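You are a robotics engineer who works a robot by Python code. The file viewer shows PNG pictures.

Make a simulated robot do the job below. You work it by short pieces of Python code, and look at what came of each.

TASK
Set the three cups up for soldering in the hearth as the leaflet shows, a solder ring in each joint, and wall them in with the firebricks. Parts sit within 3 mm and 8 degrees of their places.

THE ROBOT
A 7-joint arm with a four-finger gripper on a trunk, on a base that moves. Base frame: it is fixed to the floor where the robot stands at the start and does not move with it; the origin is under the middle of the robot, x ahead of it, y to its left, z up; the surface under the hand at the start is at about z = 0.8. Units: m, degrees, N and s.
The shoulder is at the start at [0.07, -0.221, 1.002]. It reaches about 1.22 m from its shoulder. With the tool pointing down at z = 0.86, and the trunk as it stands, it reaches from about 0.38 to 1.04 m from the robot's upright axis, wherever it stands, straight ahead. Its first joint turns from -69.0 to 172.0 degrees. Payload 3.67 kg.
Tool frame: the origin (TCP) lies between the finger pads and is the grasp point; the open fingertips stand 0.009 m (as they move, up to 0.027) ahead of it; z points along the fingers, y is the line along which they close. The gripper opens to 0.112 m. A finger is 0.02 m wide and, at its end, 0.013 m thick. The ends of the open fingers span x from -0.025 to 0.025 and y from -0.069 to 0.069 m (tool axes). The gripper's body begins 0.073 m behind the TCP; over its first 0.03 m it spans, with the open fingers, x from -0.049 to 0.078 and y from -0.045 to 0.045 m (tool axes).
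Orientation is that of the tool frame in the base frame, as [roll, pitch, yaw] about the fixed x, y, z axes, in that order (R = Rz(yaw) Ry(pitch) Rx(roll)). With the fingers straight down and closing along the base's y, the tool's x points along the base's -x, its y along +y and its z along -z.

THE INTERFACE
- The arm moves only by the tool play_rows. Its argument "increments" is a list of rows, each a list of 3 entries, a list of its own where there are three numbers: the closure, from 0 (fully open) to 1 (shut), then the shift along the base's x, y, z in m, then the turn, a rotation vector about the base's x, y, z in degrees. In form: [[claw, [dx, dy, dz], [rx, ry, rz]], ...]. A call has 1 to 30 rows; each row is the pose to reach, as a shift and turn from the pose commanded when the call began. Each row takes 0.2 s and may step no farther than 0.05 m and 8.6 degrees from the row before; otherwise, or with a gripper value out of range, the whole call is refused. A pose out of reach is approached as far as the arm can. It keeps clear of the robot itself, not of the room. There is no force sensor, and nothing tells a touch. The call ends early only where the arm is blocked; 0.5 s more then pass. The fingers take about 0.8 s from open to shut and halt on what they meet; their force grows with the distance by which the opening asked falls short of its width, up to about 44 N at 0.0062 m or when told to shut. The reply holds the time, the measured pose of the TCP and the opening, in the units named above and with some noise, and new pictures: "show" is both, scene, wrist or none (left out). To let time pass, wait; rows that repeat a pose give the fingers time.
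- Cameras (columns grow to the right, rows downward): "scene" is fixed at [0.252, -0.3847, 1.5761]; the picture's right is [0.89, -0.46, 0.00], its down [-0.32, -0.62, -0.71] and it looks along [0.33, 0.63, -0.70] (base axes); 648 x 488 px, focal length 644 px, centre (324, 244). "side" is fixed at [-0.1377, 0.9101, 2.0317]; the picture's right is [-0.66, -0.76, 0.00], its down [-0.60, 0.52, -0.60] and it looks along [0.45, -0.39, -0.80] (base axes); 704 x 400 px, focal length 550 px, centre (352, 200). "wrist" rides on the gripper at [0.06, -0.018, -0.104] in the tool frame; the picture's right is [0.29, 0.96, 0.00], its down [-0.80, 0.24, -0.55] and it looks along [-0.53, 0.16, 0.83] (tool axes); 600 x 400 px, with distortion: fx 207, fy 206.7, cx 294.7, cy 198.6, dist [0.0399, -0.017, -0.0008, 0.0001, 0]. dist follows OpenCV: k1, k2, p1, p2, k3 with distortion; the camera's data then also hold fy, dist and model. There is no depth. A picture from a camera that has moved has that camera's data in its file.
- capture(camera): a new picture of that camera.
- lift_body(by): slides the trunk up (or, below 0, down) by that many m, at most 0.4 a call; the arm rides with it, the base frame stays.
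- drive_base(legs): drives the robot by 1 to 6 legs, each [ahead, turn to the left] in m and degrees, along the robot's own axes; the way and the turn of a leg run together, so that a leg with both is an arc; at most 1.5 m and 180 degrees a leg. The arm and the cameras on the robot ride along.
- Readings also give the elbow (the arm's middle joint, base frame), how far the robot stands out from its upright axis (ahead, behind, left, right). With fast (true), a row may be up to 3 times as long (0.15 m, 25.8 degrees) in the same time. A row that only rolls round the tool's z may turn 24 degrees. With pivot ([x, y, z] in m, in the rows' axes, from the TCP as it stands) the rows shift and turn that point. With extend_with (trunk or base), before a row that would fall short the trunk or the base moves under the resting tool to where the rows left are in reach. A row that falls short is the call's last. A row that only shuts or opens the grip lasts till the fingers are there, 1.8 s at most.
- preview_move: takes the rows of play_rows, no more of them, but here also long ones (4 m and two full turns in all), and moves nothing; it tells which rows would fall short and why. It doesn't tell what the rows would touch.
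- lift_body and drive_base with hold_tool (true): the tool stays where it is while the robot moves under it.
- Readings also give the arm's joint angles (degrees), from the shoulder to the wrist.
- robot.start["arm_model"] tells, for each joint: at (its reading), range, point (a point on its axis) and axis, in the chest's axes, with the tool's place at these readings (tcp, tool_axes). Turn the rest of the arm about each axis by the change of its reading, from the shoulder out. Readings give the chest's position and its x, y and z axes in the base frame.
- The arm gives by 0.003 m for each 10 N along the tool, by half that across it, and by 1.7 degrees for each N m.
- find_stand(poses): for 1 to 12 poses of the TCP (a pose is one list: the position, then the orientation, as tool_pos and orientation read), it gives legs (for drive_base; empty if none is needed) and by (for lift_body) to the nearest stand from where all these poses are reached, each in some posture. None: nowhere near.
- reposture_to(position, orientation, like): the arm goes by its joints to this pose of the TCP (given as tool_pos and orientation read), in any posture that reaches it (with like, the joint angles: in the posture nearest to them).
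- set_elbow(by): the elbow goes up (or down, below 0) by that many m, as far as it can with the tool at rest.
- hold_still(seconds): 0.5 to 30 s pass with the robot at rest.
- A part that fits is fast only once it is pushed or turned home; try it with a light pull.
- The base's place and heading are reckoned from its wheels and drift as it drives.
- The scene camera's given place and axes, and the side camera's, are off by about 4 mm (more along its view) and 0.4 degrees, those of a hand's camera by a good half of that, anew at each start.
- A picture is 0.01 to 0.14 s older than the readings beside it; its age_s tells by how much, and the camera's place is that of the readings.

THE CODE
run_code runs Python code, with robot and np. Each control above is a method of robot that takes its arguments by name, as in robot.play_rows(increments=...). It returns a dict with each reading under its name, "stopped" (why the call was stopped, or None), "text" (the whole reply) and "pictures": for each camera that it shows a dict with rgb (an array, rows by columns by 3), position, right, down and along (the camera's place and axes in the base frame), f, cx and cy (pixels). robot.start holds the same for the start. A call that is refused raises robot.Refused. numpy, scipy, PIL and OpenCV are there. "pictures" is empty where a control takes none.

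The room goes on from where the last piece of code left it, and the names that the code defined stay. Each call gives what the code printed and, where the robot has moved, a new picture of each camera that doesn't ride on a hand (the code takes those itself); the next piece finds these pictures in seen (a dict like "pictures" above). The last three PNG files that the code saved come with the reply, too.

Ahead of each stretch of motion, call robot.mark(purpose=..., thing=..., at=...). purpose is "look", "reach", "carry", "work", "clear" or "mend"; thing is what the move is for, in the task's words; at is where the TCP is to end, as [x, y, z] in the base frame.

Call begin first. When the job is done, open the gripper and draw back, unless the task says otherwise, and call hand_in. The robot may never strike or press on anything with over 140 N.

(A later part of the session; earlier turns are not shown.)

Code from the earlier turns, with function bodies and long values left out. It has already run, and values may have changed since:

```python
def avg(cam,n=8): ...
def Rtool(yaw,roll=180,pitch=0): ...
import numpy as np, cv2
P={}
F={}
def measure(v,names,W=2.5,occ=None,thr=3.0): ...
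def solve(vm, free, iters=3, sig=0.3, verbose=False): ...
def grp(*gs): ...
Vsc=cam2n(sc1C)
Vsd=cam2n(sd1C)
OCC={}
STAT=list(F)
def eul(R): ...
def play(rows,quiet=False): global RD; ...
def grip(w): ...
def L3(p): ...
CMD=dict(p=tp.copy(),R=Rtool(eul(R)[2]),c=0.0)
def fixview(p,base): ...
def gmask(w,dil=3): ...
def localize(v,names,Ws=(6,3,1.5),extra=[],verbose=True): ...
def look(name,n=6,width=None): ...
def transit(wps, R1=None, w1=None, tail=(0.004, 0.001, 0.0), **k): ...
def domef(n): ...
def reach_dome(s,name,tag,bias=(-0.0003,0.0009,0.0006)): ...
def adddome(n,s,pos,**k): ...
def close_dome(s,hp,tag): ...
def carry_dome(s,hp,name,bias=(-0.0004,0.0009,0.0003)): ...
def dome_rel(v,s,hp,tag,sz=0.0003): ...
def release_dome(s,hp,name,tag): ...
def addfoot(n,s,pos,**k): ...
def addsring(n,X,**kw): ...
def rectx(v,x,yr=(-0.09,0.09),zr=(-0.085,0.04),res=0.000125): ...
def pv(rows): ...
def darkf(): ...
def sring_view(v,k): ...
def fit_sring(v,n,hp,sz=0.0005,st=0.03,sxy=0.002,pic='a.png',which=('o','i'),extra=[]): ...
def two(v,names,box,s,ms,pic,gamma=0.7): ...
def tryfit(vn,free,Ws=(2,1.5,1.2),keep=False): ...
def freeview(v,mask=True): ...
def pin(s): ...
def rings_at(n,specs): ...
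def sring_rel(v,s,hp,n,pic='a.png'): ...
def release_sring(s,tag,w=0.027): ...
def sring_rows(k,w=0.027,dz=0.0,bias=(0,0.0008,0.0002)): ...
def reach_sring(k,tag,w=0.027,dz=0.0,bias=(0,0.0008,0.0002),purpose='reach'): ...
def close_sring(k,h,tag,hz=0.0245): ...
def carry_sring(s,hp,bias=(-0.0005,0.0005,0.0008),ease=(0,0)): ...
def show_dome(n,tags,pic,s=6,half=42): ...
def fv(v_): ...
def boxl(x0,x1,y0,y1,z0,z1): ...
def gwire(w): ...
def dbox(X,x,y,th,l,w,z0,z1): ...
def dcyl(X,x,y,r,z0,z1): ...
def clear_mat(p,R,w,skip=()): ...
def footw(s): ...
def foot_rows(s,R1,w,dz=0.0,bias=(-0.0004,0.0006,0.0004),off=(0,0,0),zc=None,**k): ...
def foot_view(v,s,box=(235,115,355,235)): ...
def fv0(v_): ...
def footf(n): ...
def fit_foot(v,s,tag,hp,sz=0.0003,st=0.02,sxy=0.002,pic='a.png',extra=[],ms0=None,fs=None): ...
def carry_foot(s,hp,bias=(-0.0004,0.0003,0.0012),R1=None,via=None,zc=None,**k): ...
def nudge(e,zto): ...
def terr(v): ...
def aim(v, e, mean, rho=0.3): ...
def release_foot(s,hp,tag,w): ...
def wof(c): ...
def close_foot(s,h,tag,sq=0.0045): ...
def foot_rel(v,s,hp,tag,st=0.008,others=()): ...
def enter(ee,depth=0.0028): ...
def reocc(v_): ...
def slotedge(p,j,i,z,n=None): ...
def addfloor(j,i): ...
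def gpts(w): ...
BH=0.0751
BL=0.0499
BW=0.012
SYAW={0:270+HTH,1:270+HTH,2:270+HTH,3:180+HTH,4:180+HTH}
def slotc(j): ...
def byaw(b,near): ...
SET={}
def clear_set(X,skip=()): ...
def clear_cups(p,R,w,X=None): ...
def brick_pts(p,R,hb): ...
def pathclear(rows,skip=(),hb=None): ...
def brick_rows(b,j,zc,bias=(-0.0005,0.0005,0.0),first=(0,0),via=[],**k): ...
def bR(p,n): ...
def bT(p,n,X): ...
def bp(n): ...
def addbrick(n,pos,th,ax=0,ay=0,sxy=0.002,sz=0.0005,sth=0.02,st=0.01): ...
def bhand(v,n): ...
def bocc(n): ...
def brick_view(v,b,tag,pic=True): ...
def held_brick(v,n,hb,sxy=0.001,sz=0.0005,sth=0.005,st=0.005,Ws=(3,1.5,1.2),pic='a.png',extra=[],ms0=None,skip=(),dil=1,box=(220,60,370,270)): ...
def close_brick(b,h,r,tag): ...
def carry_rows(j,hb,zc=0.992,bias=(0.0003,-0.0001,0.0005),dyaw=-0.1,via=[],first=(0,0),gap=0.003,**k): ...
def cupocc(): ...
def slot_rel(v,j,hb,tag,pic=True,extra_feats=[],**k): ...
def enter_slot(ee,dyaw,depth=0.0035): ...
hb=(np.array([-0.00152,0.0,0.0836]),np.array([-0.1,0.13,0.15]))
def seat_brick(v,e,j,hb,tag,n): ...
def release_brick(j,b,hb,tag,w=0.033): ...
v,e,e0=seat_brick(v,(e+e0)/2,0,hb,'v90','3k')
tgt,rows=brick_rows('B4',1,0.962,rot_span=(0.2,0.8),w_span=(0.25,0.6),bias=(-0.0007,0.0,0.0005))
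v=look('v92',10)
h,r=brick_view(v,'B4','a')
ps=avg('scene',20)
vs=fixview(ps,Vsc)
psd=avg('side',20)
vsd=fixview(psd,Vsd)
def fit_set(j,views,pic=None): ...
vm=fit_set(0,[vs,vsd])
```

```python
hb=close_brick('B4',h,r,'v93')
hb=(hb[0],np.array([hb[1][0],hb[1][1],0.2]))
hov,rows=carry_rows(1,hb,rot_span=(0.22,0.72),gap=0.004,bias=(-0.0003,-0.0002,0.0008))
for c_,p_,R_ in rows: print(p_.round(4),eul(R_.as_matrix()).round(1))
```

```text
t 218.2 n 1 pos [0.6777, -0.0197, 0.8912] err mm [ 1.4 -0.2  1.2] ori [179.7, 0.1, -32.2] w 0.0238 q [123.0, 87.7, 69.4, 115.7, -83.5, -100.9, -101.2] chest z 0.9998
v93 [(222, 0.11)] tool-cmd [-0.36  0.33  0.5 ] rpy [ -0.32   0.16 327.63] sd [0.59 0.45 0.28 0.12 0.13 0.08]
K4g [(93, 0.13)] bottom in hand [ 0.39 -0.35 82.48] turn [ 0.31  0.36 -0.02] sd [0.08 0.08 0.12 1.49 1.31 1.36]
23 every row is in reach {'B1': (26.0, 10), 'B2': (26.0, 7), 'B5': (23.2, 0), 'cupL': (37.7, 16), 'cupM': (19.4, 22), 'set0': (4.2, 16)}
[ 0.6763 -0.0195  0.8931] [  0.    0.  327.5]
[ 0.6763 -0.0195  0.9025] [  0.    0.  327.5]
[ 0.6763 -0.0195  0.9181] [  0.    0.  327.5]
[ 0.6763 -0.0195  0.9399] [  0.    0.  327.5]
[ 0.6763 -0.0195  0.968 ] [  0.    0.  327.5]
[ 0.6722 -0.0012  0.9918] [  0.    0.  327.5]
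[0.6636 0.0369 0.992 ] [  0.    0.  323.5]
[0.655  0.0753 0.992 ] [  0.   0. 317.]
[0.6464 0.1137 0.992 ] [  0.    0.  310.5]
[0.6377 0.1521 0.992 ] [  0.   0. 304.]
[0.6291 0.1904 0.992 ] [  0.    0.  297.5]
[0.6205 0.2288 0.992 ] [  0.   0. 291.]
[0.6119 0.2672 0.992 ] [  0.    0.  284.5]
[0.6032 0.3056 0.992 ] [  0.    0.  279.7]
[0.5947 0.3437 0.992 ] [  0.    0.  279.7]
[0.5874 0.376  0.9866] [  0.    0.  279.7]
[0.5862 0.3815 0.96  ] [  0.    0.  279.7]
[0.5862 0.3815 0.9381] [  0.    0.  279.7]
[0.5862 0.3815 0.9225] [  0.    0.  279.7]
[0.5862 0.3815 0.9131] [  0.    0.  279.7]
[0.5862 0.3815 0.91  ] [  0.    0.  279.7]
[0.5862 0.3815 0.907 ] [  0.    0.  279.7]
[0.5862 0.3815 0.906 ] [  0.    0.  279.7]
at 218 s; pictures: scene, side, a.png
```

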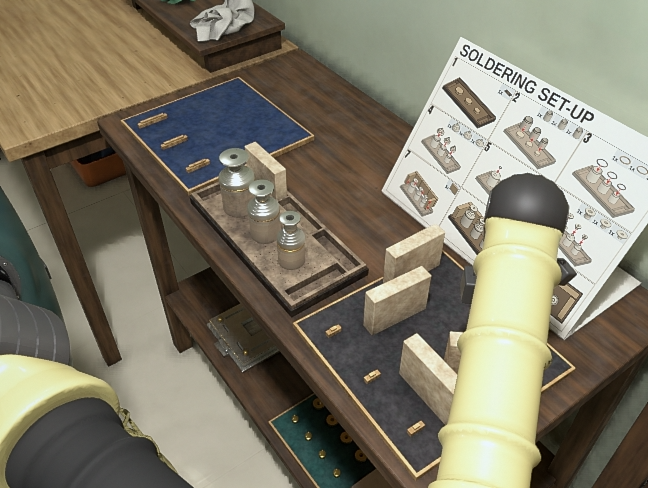

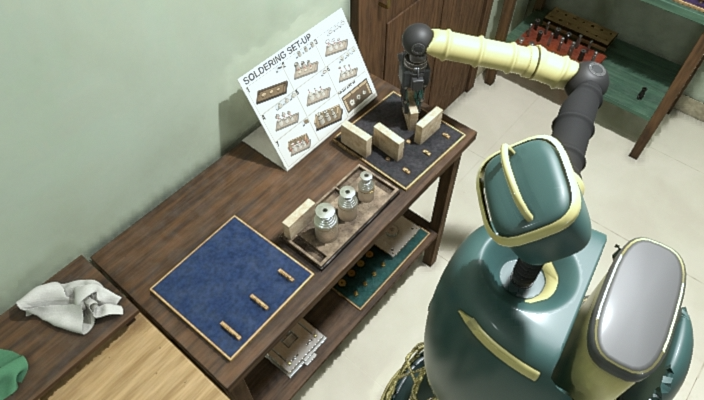

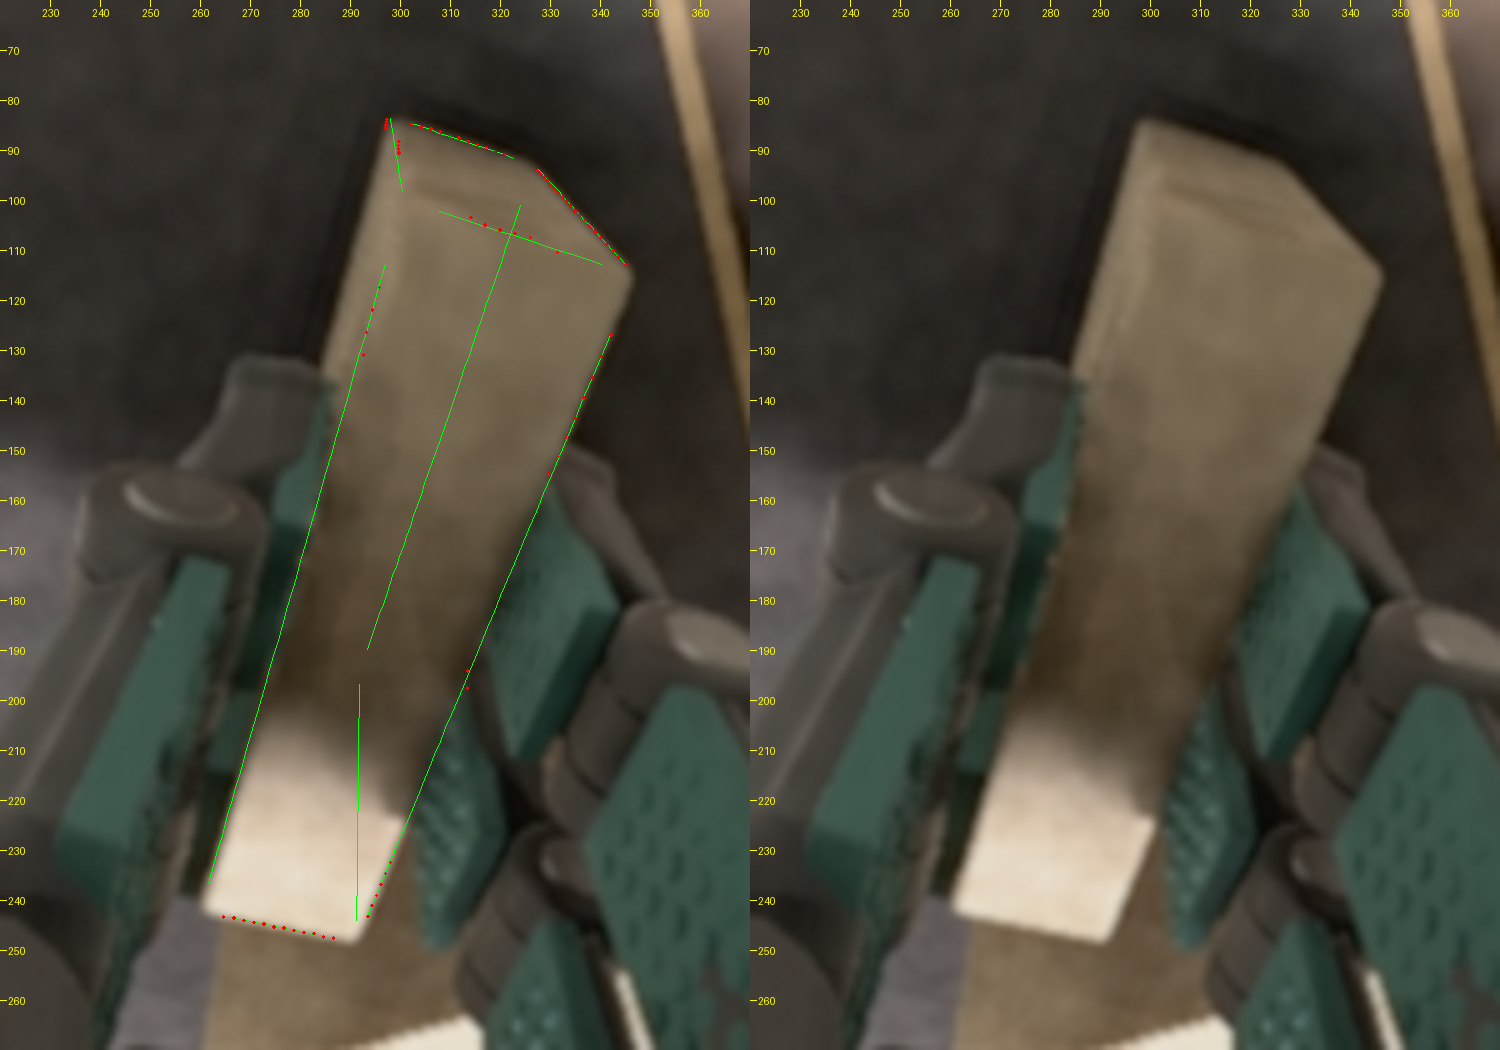

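```python
UH=np.array([np.cos(P['h_th']),np.sin(P['h_th']),0]); VH=np.array([-UH[1],UH[0],0])
def carry_rows(j,hb,zc=0.995,bias=(0.0003,-0.0001,0.0005),dyaw=-0.1,via=[],first=(0,0),gap=0.004,top=np.zeros(3),**k):
    R1=Rtool(SYAW[j]+dyaw+hb[1][2]); hov=slotc(j)+[0,0,gap]-R1.apply(hb[0])-bias; p0=CMD['p'].copy()
    rows=transit([[p0[0]+first[0],p0[1]+first[1],zc]]+via+[np.array([hov[0],hov[1],zc])+top,hov],R1,rnd=0.022,**k)
    print(len(rows),pv(rows),pathclear(rows,hb=hb[0])); return hov,rows
hb=(np.array([0.00039,-0.0002,0.0825]),np.array([0.15,0.36,0.2]))
hov,rows=carry_rows(1,hb,rot_span=(0.22,0.72),bias=(-0.0003,-0.0002,0.0008),top=-0.006*VH)
robot.mark(purpose='carry',thing='firebrick for the back wall',at=L3(hov-[0,0,0.019])); play(rows)
v=look('v94',10); e,e0,dy=slot_rel(v,1,hb,'4h')
```

```text
23 every row is in reach {'B1': (29.0, 10), 'B2': (29.0, 7), 'B5': (23.1, 0), 'cupL': (37.7, 20), 'cupM': (19.6, 22), 'set0': (4.2, 20)}
t 223.0 n 23 pos [0.5863, 0.3811, 0.9043] err mm [-0.  -0.4 -1.7] ori [-180.0, 0.3, -79.9] w 0.0238 q [117.1, 47.9, 73.7, 123.0, -72.6, -83.9, -10.3] chest z 1.0035
v94 [(80, 0.1)] tool-cmd [-0.43 -0.17  0.18] rpy [  0.02   0.24 279.98] sd [0.95 1.22 1.04 0.25 0.27 0.13]
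K4h [(102, 0.23)] bottom in hand [ 0.39 -0.34 82.91] turn [0.34 0.13 0.21] sd [0.08 0.08 0.13 1.47 1.04 1.15]
brick bottom - slot mouth (u,v,z) [0.04 0.4  2.97] by hand [-0.1   0.4   3.38] yaw off 0.16 0.17 tilt [ 0.17 -0.34]
at 223 s; pictures: scene, side, a.png, b.png
```

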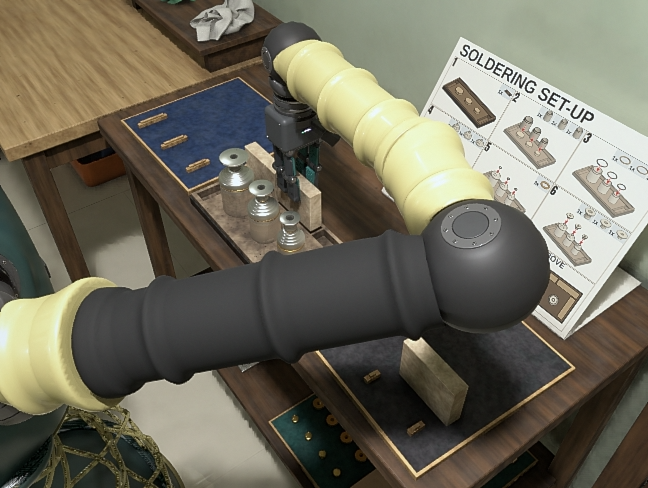

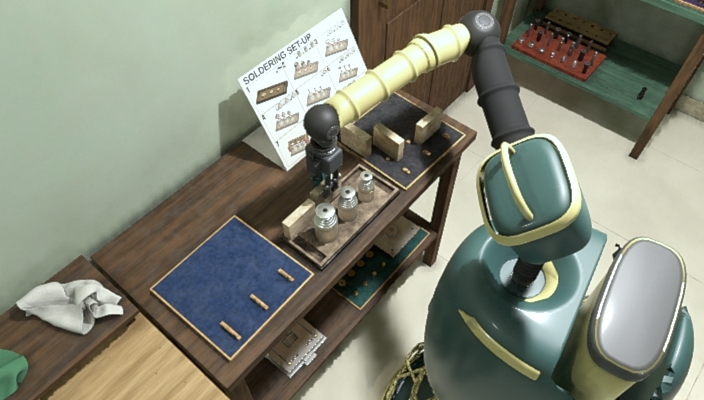

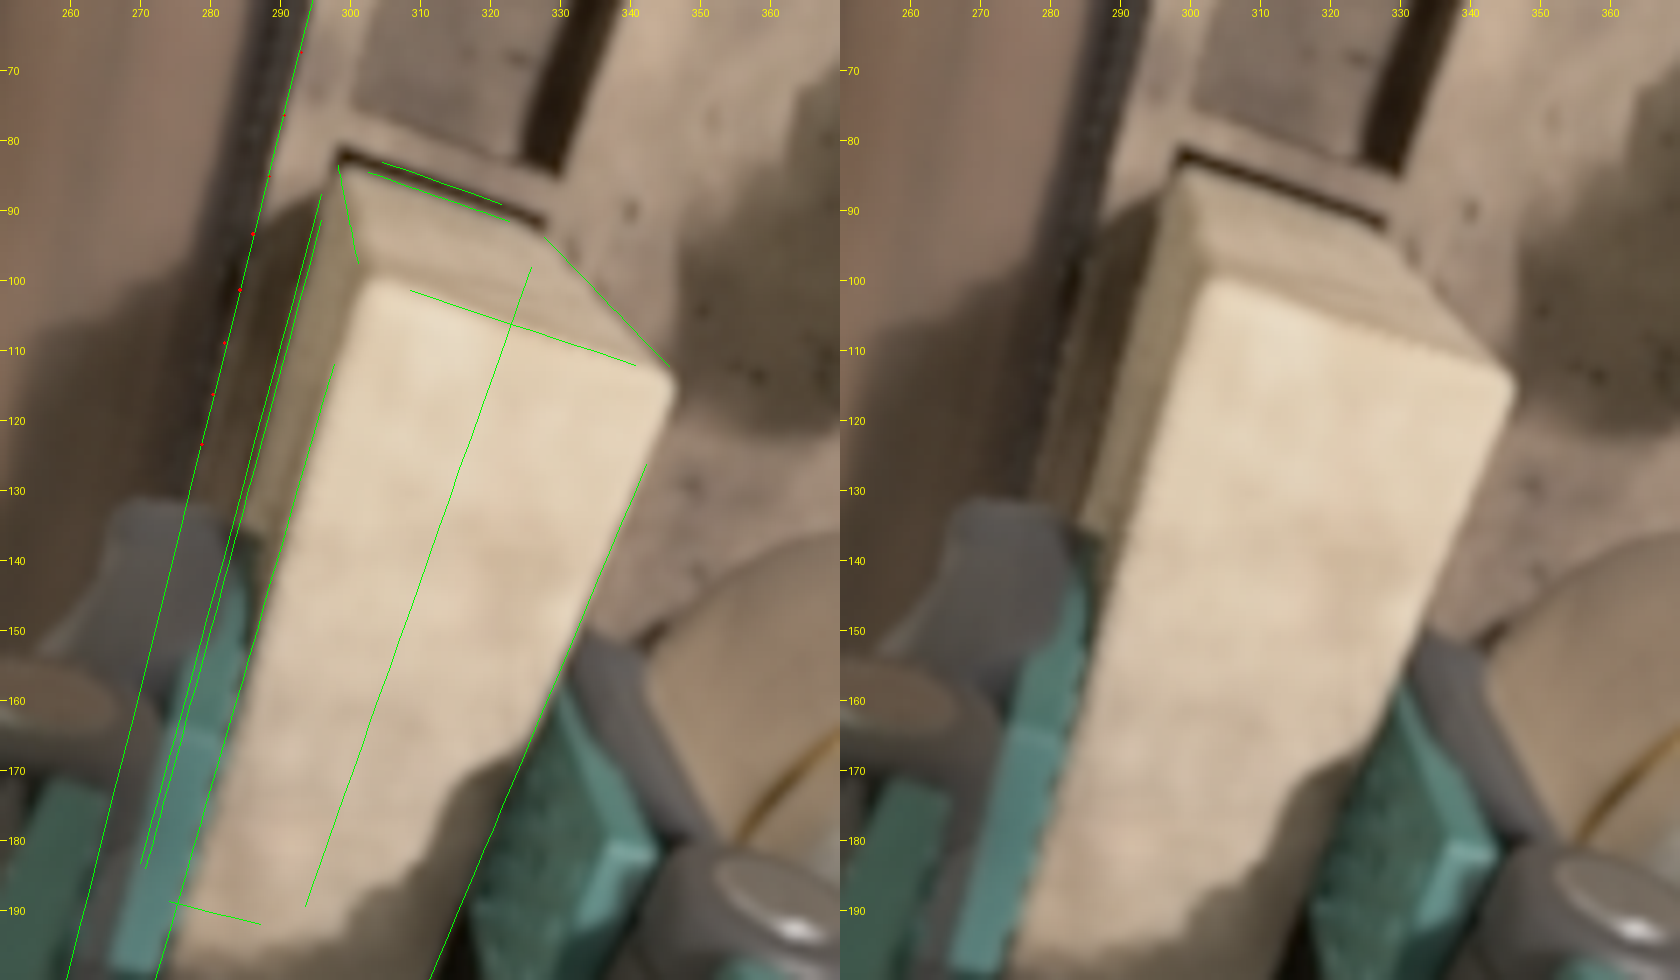

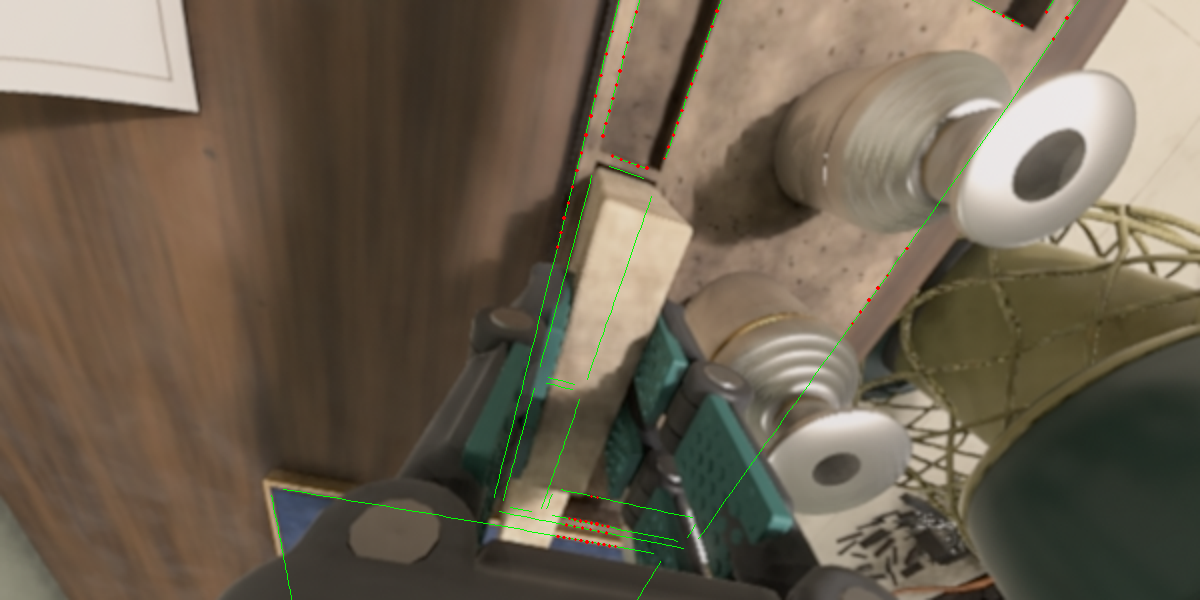

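```python
hb=(np.array([0.00039,-0.0003,0.0828]),np.array([0.25,0.2,0.2]))
enter_slot(np.r_[(0.0004*VH+0.00005*UH)[:2],0.0037],-0.12)
v=look('v95',10); e,e0,dy=slot_rel(v,1,hb,'4j')
if e0[2]<-0.0017 and terr(v)[2]<0.0021:
    v,e,e0=seat_brick(v,(e+e0)/2,1,hb,'v96','4k')
```

```text
t 224.1 n 4 pos [0.5862, 0.3808, 0.8985] err mm [-0.2 -0.3 -0.3] ori [-180.0, 0.2, -80.4] w 0.0238 q [116.9, 47.8, 73.3, 123.1, -73.0, -83.4, -9.8] chest z 1.0034
v95 [(66, 0.13)] tool-cmd [0.04 0.29 0.73] rpy [ -0.     0.26 279.52] sd [1.09 1.23 1.15 0.25 0.28 0.14]
K4j [(97, 0.22)] bottom in hand [ 0.15 -0.27 83.02] turn [ 0.33 -0.03  0.22] sd [0.08 0.08 0.14 1.5  1.03 1.14]
brick bottom - slot mouth (u,v,z) [ 0.43  0.64 -3.79] by hand [ 0.46  0.4  -3.57] yaw off -0.31 -0.29 tilt [ 0.34 -0.27]
t 225.1 n 4 pos [0.5852, 0.3812, 0.8876] err mm [-1.2  0.1  0.5] ori [-180.0, 0.2, -80.4] w 0.0238 q [116.4, 47.8, 72.5, 123.5, -74.0, -82.5, -9.5] chest z 1.0034
v96 [(53, 0.1)] tool-cmd [-0.57 -0.06  1.01] rpy [  0.02   0.25 279.53] sd [1.13 1.23 1.24 0.24 0.27 0.15]
K4k [(44, 0.12)] bottom in hand [-0.39 -0.39 83.07] turn [ 0.45 -0.42  0.28] sd [0.35 0.27 0.2  1.61 3.09 4.52]
brick bottom - slot mouth (u,v,z) [ -0.08   0.93 -15.29] by hand [ -0.17   0.15 -15.03] yaw off -0.36 -0.29 tilt [ 0.74 -0.35]
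at 225 s; pictures: scene, side, a.png, b.png
```

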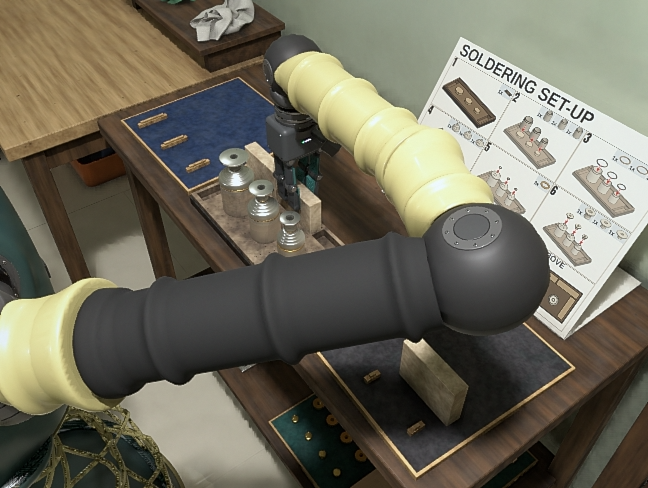

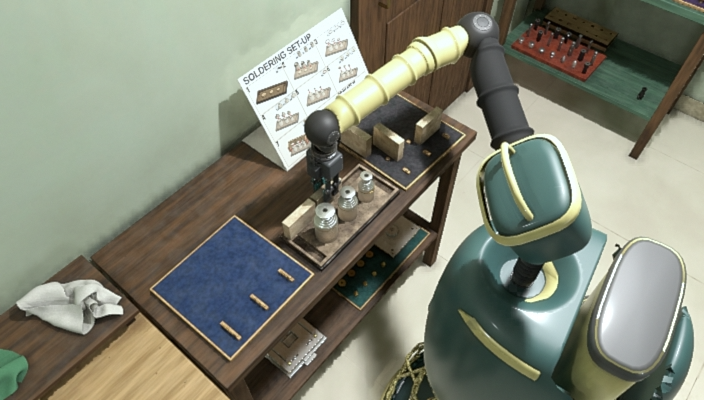

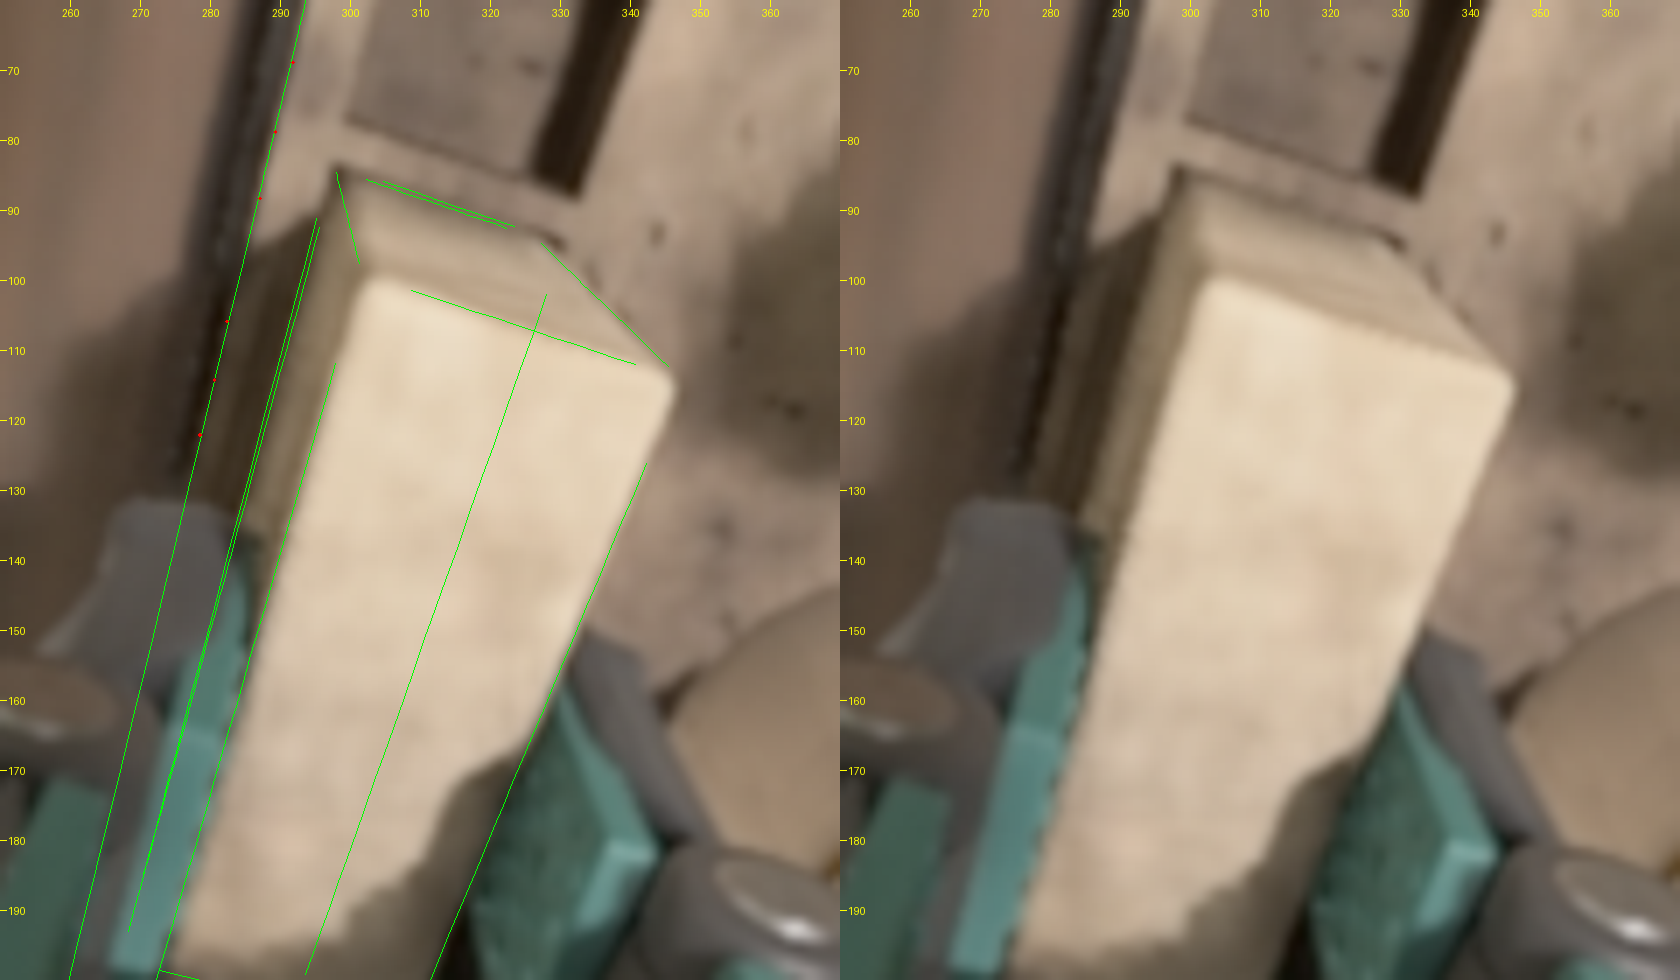

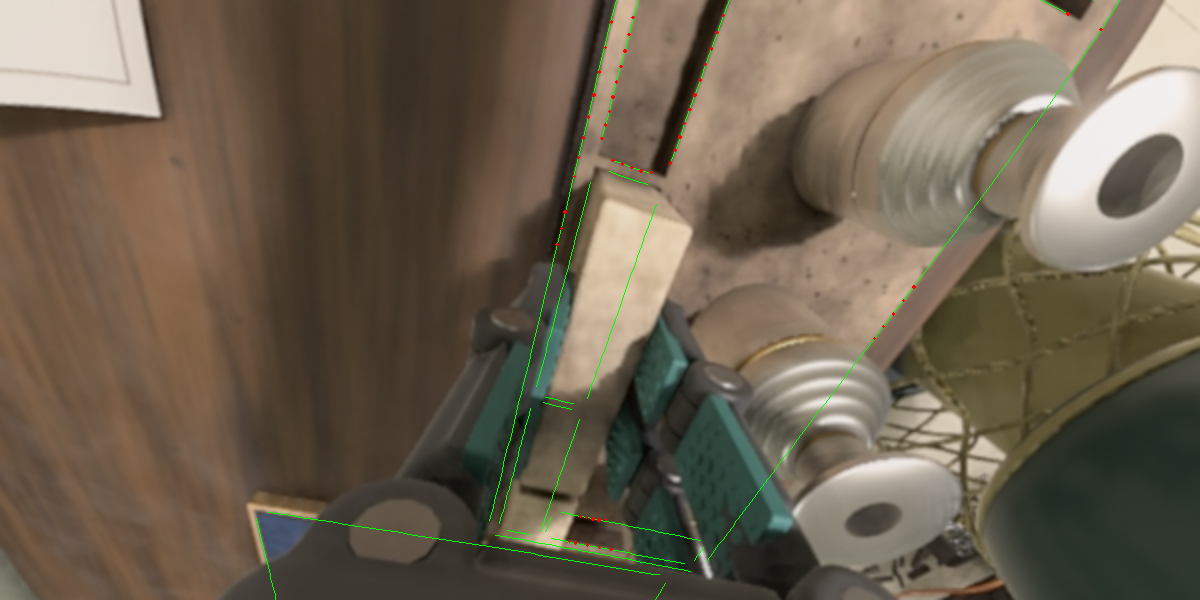

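```python
v=release_brick(1,'B4',hb,'v97',w=0.038)
tgt,rows=brick_rows('B5',2,0.955,rot_span=(0.2,0.8),bias=(-0.0004,0.0,0.0005))
pc=pathclear(rows); assert all(q[0]>3 for q in pc.values())
robot.mark(purpose='reach',thing='firebrick for the back wall',at=L3(tgt)); play(rows)
v=look('v98',10); h,r=brick_view(v,'B5','a')
ps=avg('scene',20); vs=fixview(ps,Vsc); psd=avg('side',20); vsd=fixview(psd,Vsd)
vm=fit_set(1,[vs,vsd]); two(vs,grp('S1'),(225,145,345,265),7,vm[0][1],'c.png',gamma=0.8); vm=fit_set(0,[vs,vsd])
```

```text
t 225.7 n 1 pos [0.5855, 0.3809, 0.8873] err mm [-0.9 -0.2  0.2] ori [-180.0, 0.2, -80.4] w 0.0377 q [116.4, 47.9, 72.5, 123.5, -74.0, -82.5, -9.6] chest z 1.0034
v97 [(51, 0.11)] tool-cmd [-0.31 -0.36  0.37] rpy [  0.04   0.24 279.51] sd [1.18 0.86 1.24 0.21 0.27 0.12]
S1 [(80, 0.14)] top - slot mouth [-0.63  0.32 57.84] yaw off -0.4 tilt [ 1.22 -1.  ]
20 every row is in reach {'B2': (38.8, 12), 'B5': (6.6, 16), 'cupL': (36.1, 0), 'cupM': (12.2, 1), 'cupS': (13.9, 7), 'set0': (29.8, 0), 'set1': (6.2, 0)}
t 230.1 n 20 pos [0.5946, -0.0154, 0.8906] err mm [-0.4  1.2  0.6] ori [179.8, -0.1, -81.8] w 0.0377 q [127.0, 94.8, 69.1, 126.4, -82.6, -104.9, -47.0] chest z 1.0023
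v98 [(122, 0.06)] tool-cmd [-1.23  0.11  0.25] rpy [ -0.16   0.03 278.17] sd [0.66 0.98 0.6  0.31 0.12 0.14]
K5a [(192, 0.2)] bottom in hand [ 0.11 -1.14 82.41] turn [0.2  0.12 0.44] map shift [ 0.08  0.18 -0.34]
S1 [(147, 0.09), (114, 0.13)] middle - its place (u,v,z) mm [-1.32  0.01  0.14] yaw 0.03 tilt [0.16 1.03]
S0 [(104, 0.06), (135, 0.08)] middle - its place (u,v,z) mm [-0.72 -0.03 -0.04] yaw 0.6 tilt [0.18 0.01]
at 230 s; pictures: scene, side, a.png, b.png, c.png
```

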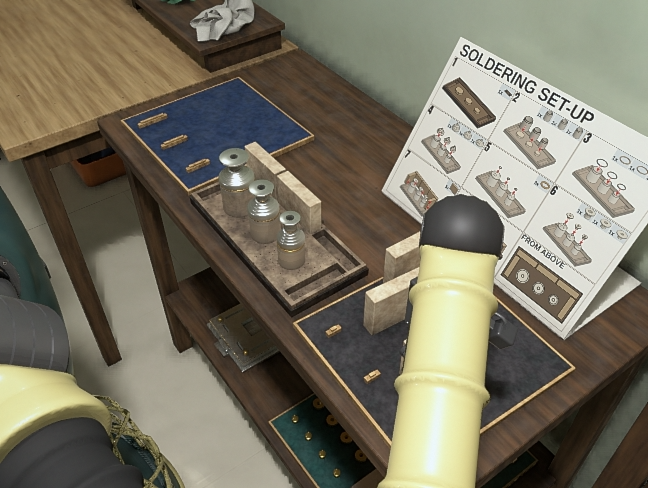

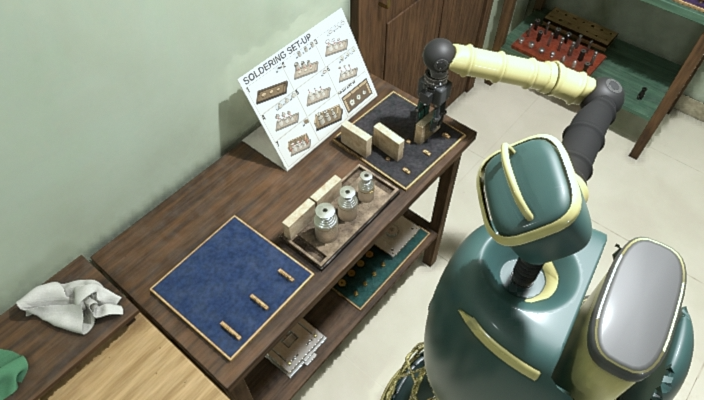

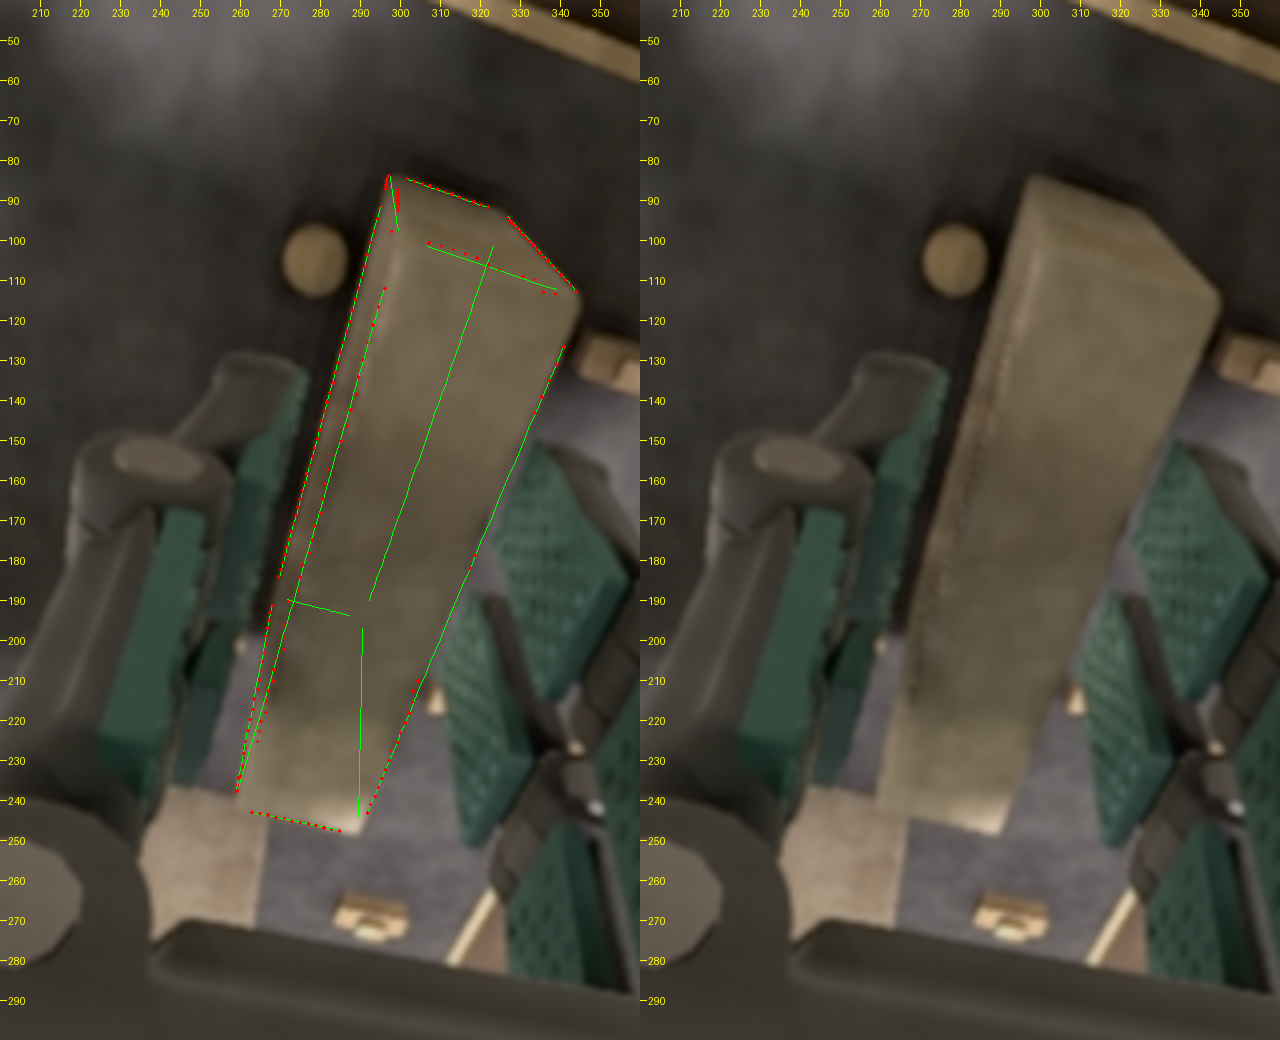

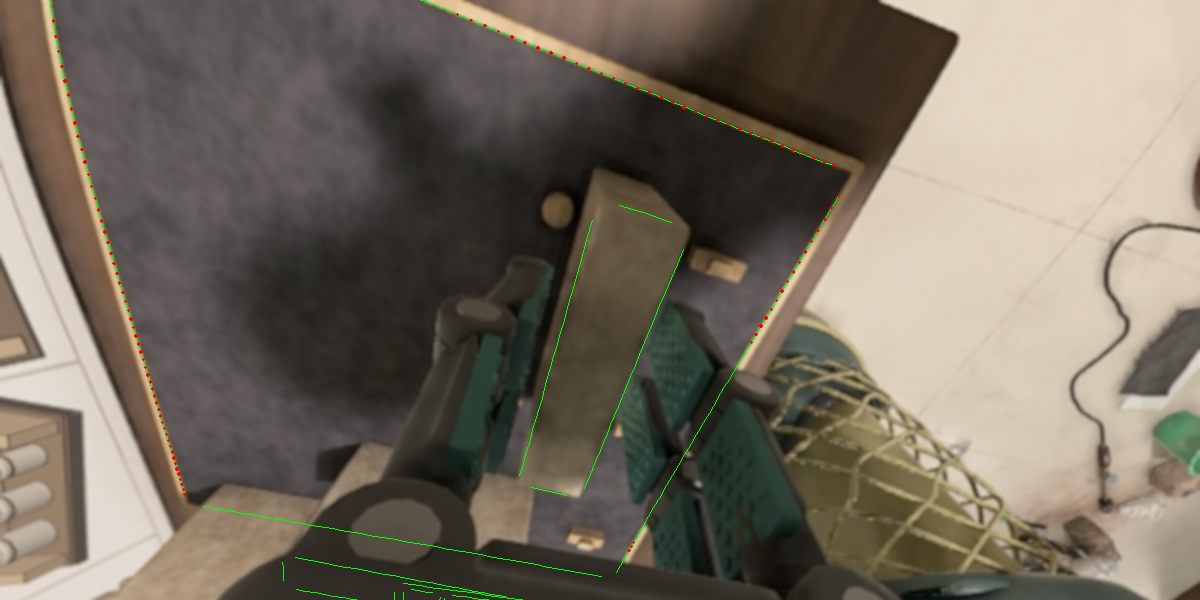

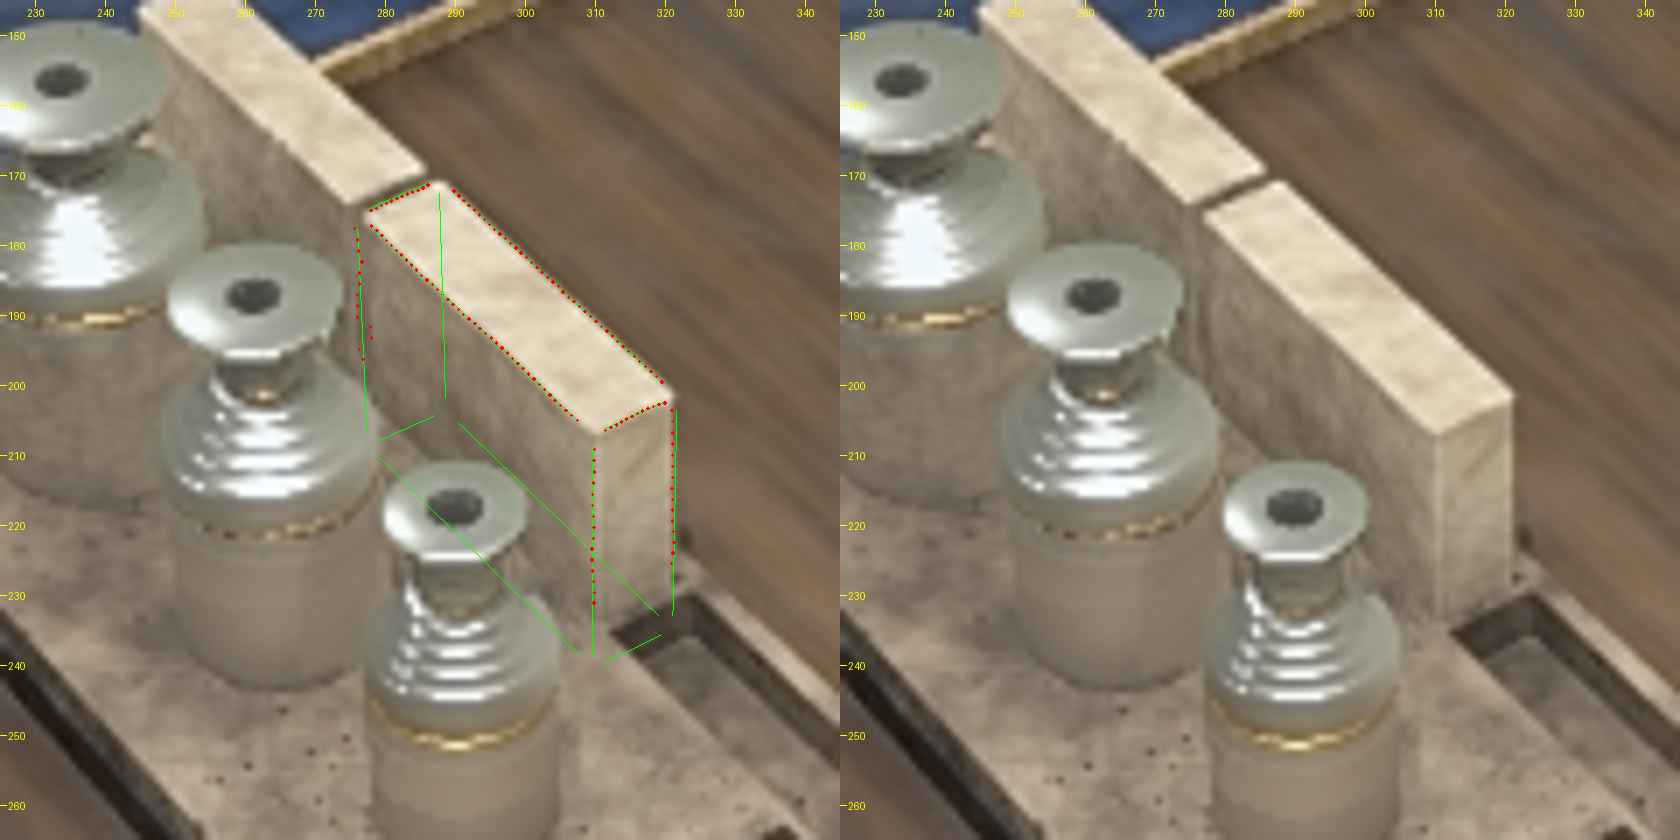

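```python
hb=close_brick('B5',h,r,'v99')
assert 0.0228<RD['gripper_width']<0.025
hb=(hb[0],np.array([hb[1][0],hb[1][1],0.15]))
hov,rows=carry_rows(2,hb,rot_span=(0.22,0.72),bias=(-0.0003,0.0001,0.0007),top=-0.006*VH)
pc=pathclear(rows,hb=hb[0]); assert all(q[0]>3.5 for q in pc.values())
robot.mark(purpose='carry',thing='firebrick for the back wall',at=L3(hov-[0,0,0.019])); play(rows)
v=look('v100',10); e,e0,dy=slot_rel(v,2,hb,'5h')
```

```text
t 230.8 n 2 pos [0.5971, -0.0165, 0.8901] err mm [ 0.9 -0.1  0.1] ori [179.8, 0.0, -81.8] w 0.0243 q [127.0, 94.8, 69.1, 126.3, -82.6, -104.8, -47.0] chest z 1.0023
v99 [(119, 0.06)] tool-cmd [-1.08  0.45 -0.29] rpy [ -0.19   0.08 278.18] sd [0.71 1.01 0.6  0.32 0.12 0.14]
K5g [(91, 0.18)] bottom in hand [ 0.5   0.13 81.88] turn [-0.31  0.26  0.26] sd [0.08 0.08 0.13 1.57 1.61 1.18]
19 every row is in reach {'B1': (34.8, 11), 'B2': (29.7, 6), 'cupS': (24.1, 18), 'set1': (4.5, 16)}
t 235.0 n 19 pos [0.6049, 0.2778, 0.9066] err mm [ 0.7 -0.1  1.1] ori [-179.8, 0.0, -80.2] w 0.0238 q [119.6, 60.2, 71.7, 125.7, -74.0, -88.0, -18.6] chest z 1.0008
v100 [(141, 0.11)] tool-cmd [ 0.02 -0.59  0.67] rpy [  0.21   0.15 279.6 ] sd [1.28 1.1  0.87 0.33 0.27 0.24]
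K5h [(100, 0.11)] bottom in hand [ 0.17  0.37 82.19] turn [-0.39 -0.28  0.13] sd [0.08 0.07 0.12 1.67 1.12 1.15]
brick bottom - slot mouth (u,v,z) [ 0.27 -0.18  3.66] by hand [ 0.51 -0.51  3.97] yaw off -0.14 -0.16 tilt [0.4  0.25]
at 235 s; pictures: scene, side, a.png, b.png
```

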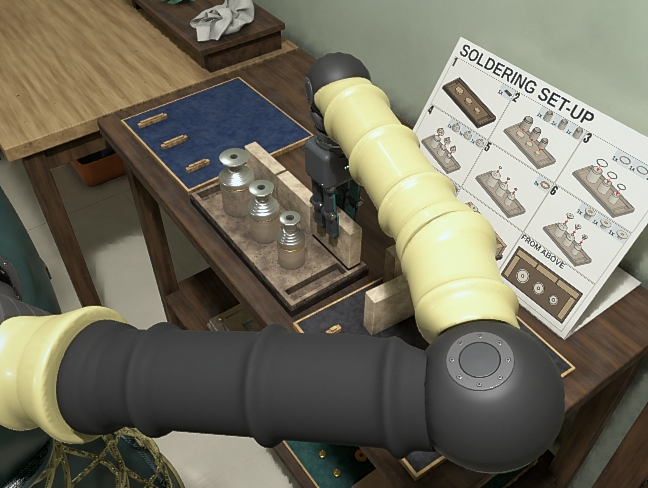

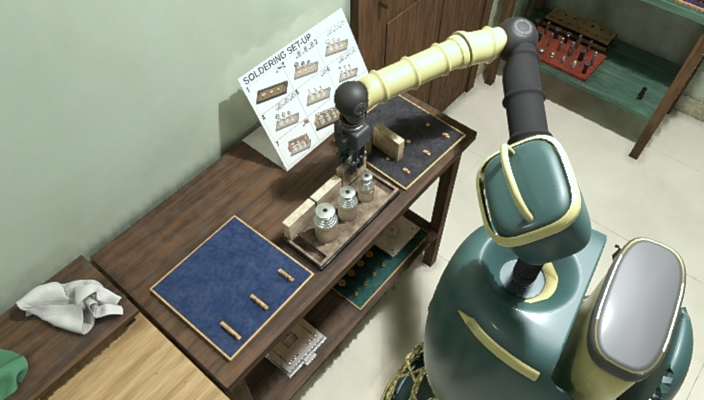

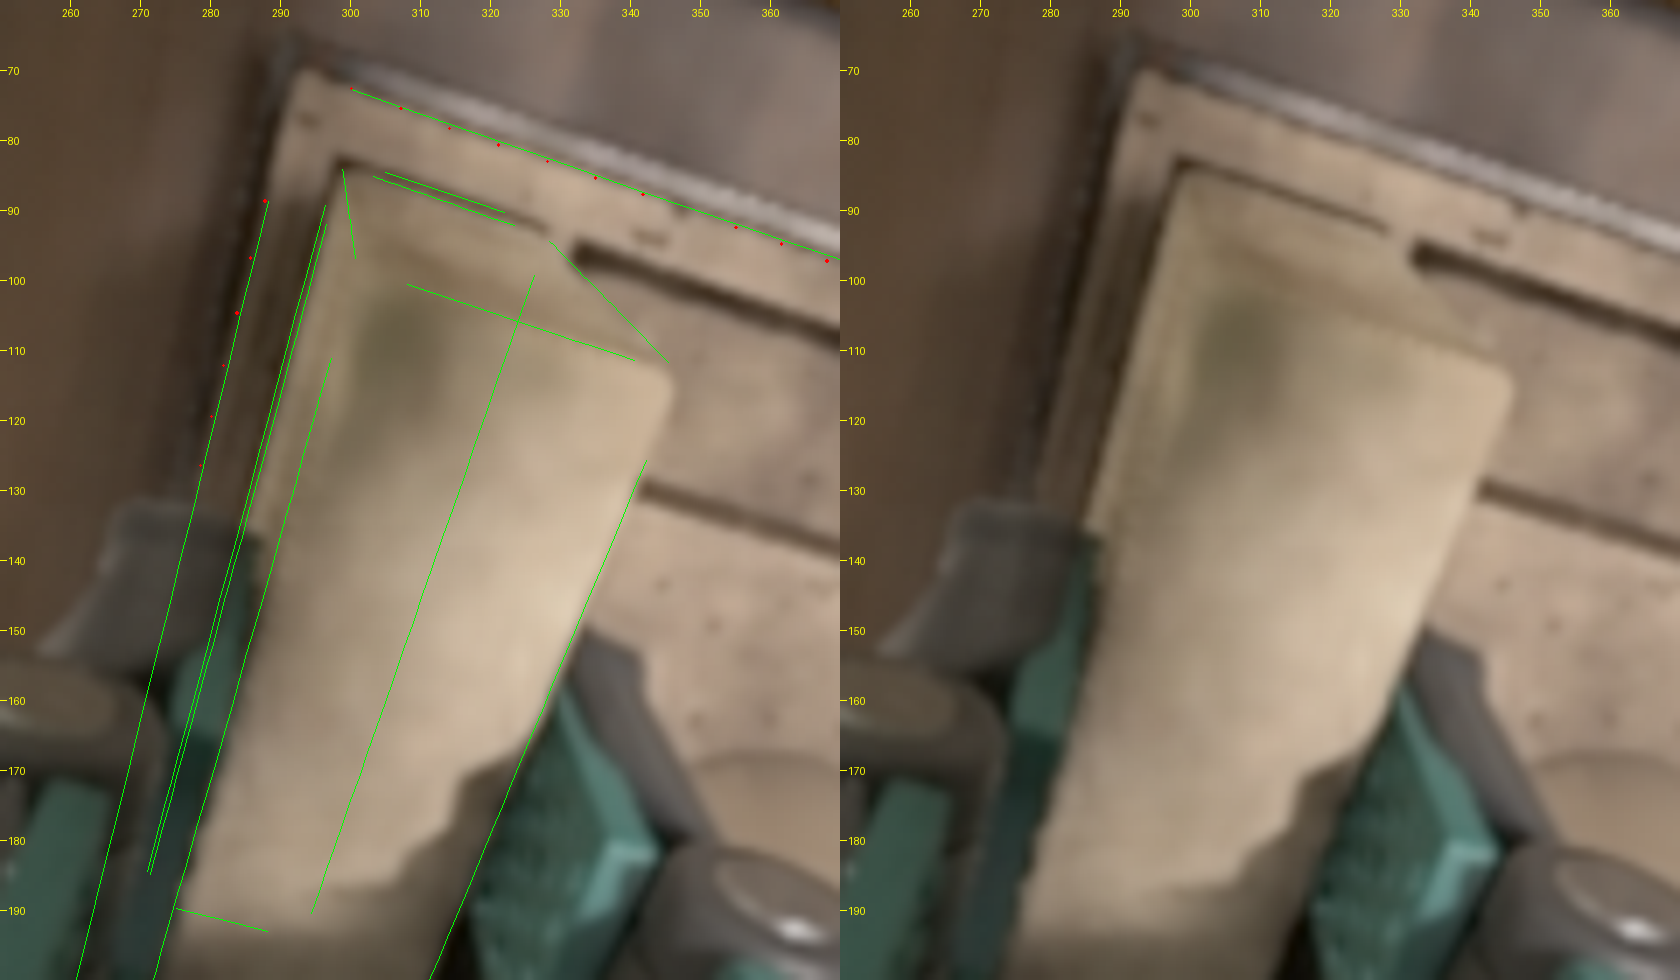

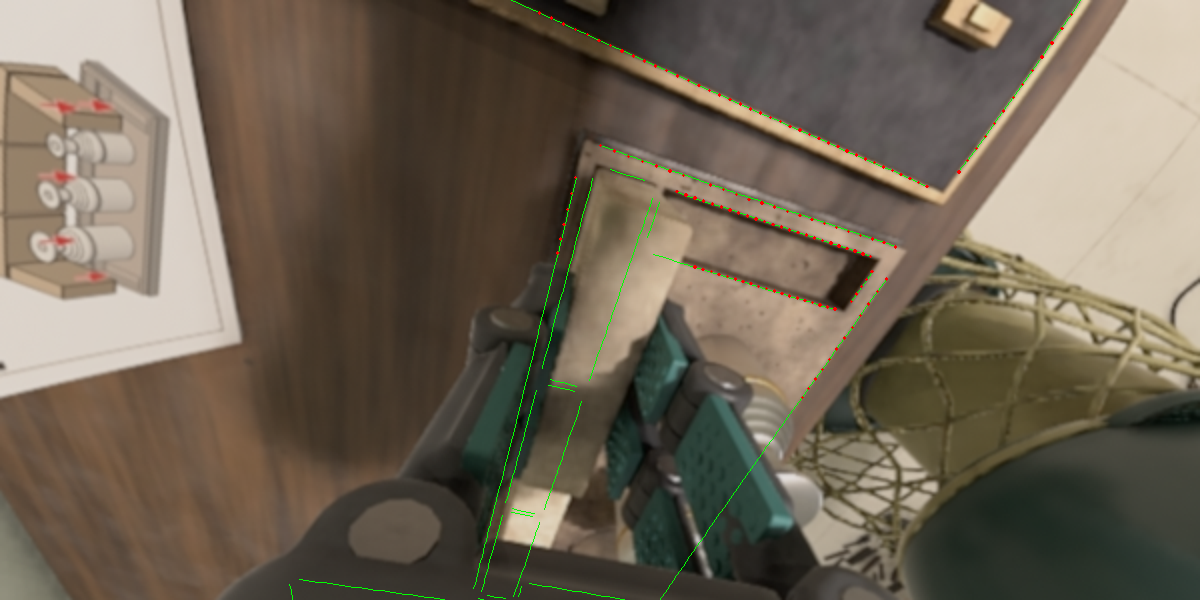

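```python
hb=(np.array([0.00035,0.00025,0.0821]),np.array([-0.35,0.0,0.15]))
enter_slot(np.r_[(-0.00012*VH+0.00015*UH)[:2],0.0039],0.05)
v=look('v101',10); e,e0,dy=slot_rel(v,2,hb,'5j')
if e0[2]<-0.0017 and terr(v)[2]<0.0021:
    v,e,e0=seat_brick(v,(e+e0)/2,2,hb,'v102','5k')
```

```text
t 236.1 n 4 pos [0.6041, 0.2777, 0.8986] err mm [ 0.1 -0.3  0.5] ori [-179.9, 0.0, -80.4] w 0.0238 q [119.3, 60.2, 71.2, 125.9, -74.6, -87.4, -18.5] chest z 1.0008
v101 [(140, 0.11)] tool-cmd [ 0.49 -0.56  0.92] rpy [  0.17   0.16 279.59] sd [1.27 1.1  0.86 0.34 0.26 0.23]
K5j [(92, 0.15)] bottom in hand [-0.05  0.47 82.24] turn [-0.44 -0.45  0.13] sd [0.08 0.08 0.14 1.65 1.15 1.14]
brick bottom - slot mouth (u,v,z) [ 0.43  0.11 -3.54] by hand [ 0.65 -0.28 -3.4 ] yaw off -0.16 -0.17 tilt [0.56 0.37]
t 237.5 n 4 pos [0.6041, 0.2786, 0.8856] err mm [ 0.1  0.6 -0.7] ori [-179.8, 0.0, -80.2] w 0.0238 q [117.2, 60.4, 71.8, 126.4, -76.2, -86.9, -18.0] chest z 1.0025
v102 [(140, 0.11)] tool-cmd [-0.27 -0.49  0.71] rpy [  0.21   0.17 279.63] sd [1.24 1.09 0.85 0.32 0.24 0.2 ]
K5k [(45, 0.09)] bottom in hand [ 0.37  0.06 81.7 ] turn [-0.34 -0.22  0.37] sd [0.35 0.27 0.2  1.63 3.16 4.53]
brick bottom - slot mouth (u,v,z) [  0.16  -0.1  -14.97] by hand [ -0.03  -0.08 -15.37] yaw off -0.35 -0.13 tilt [0.36 0.19]
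at 238 s; pictures: scene, side, a.png, b.png
```

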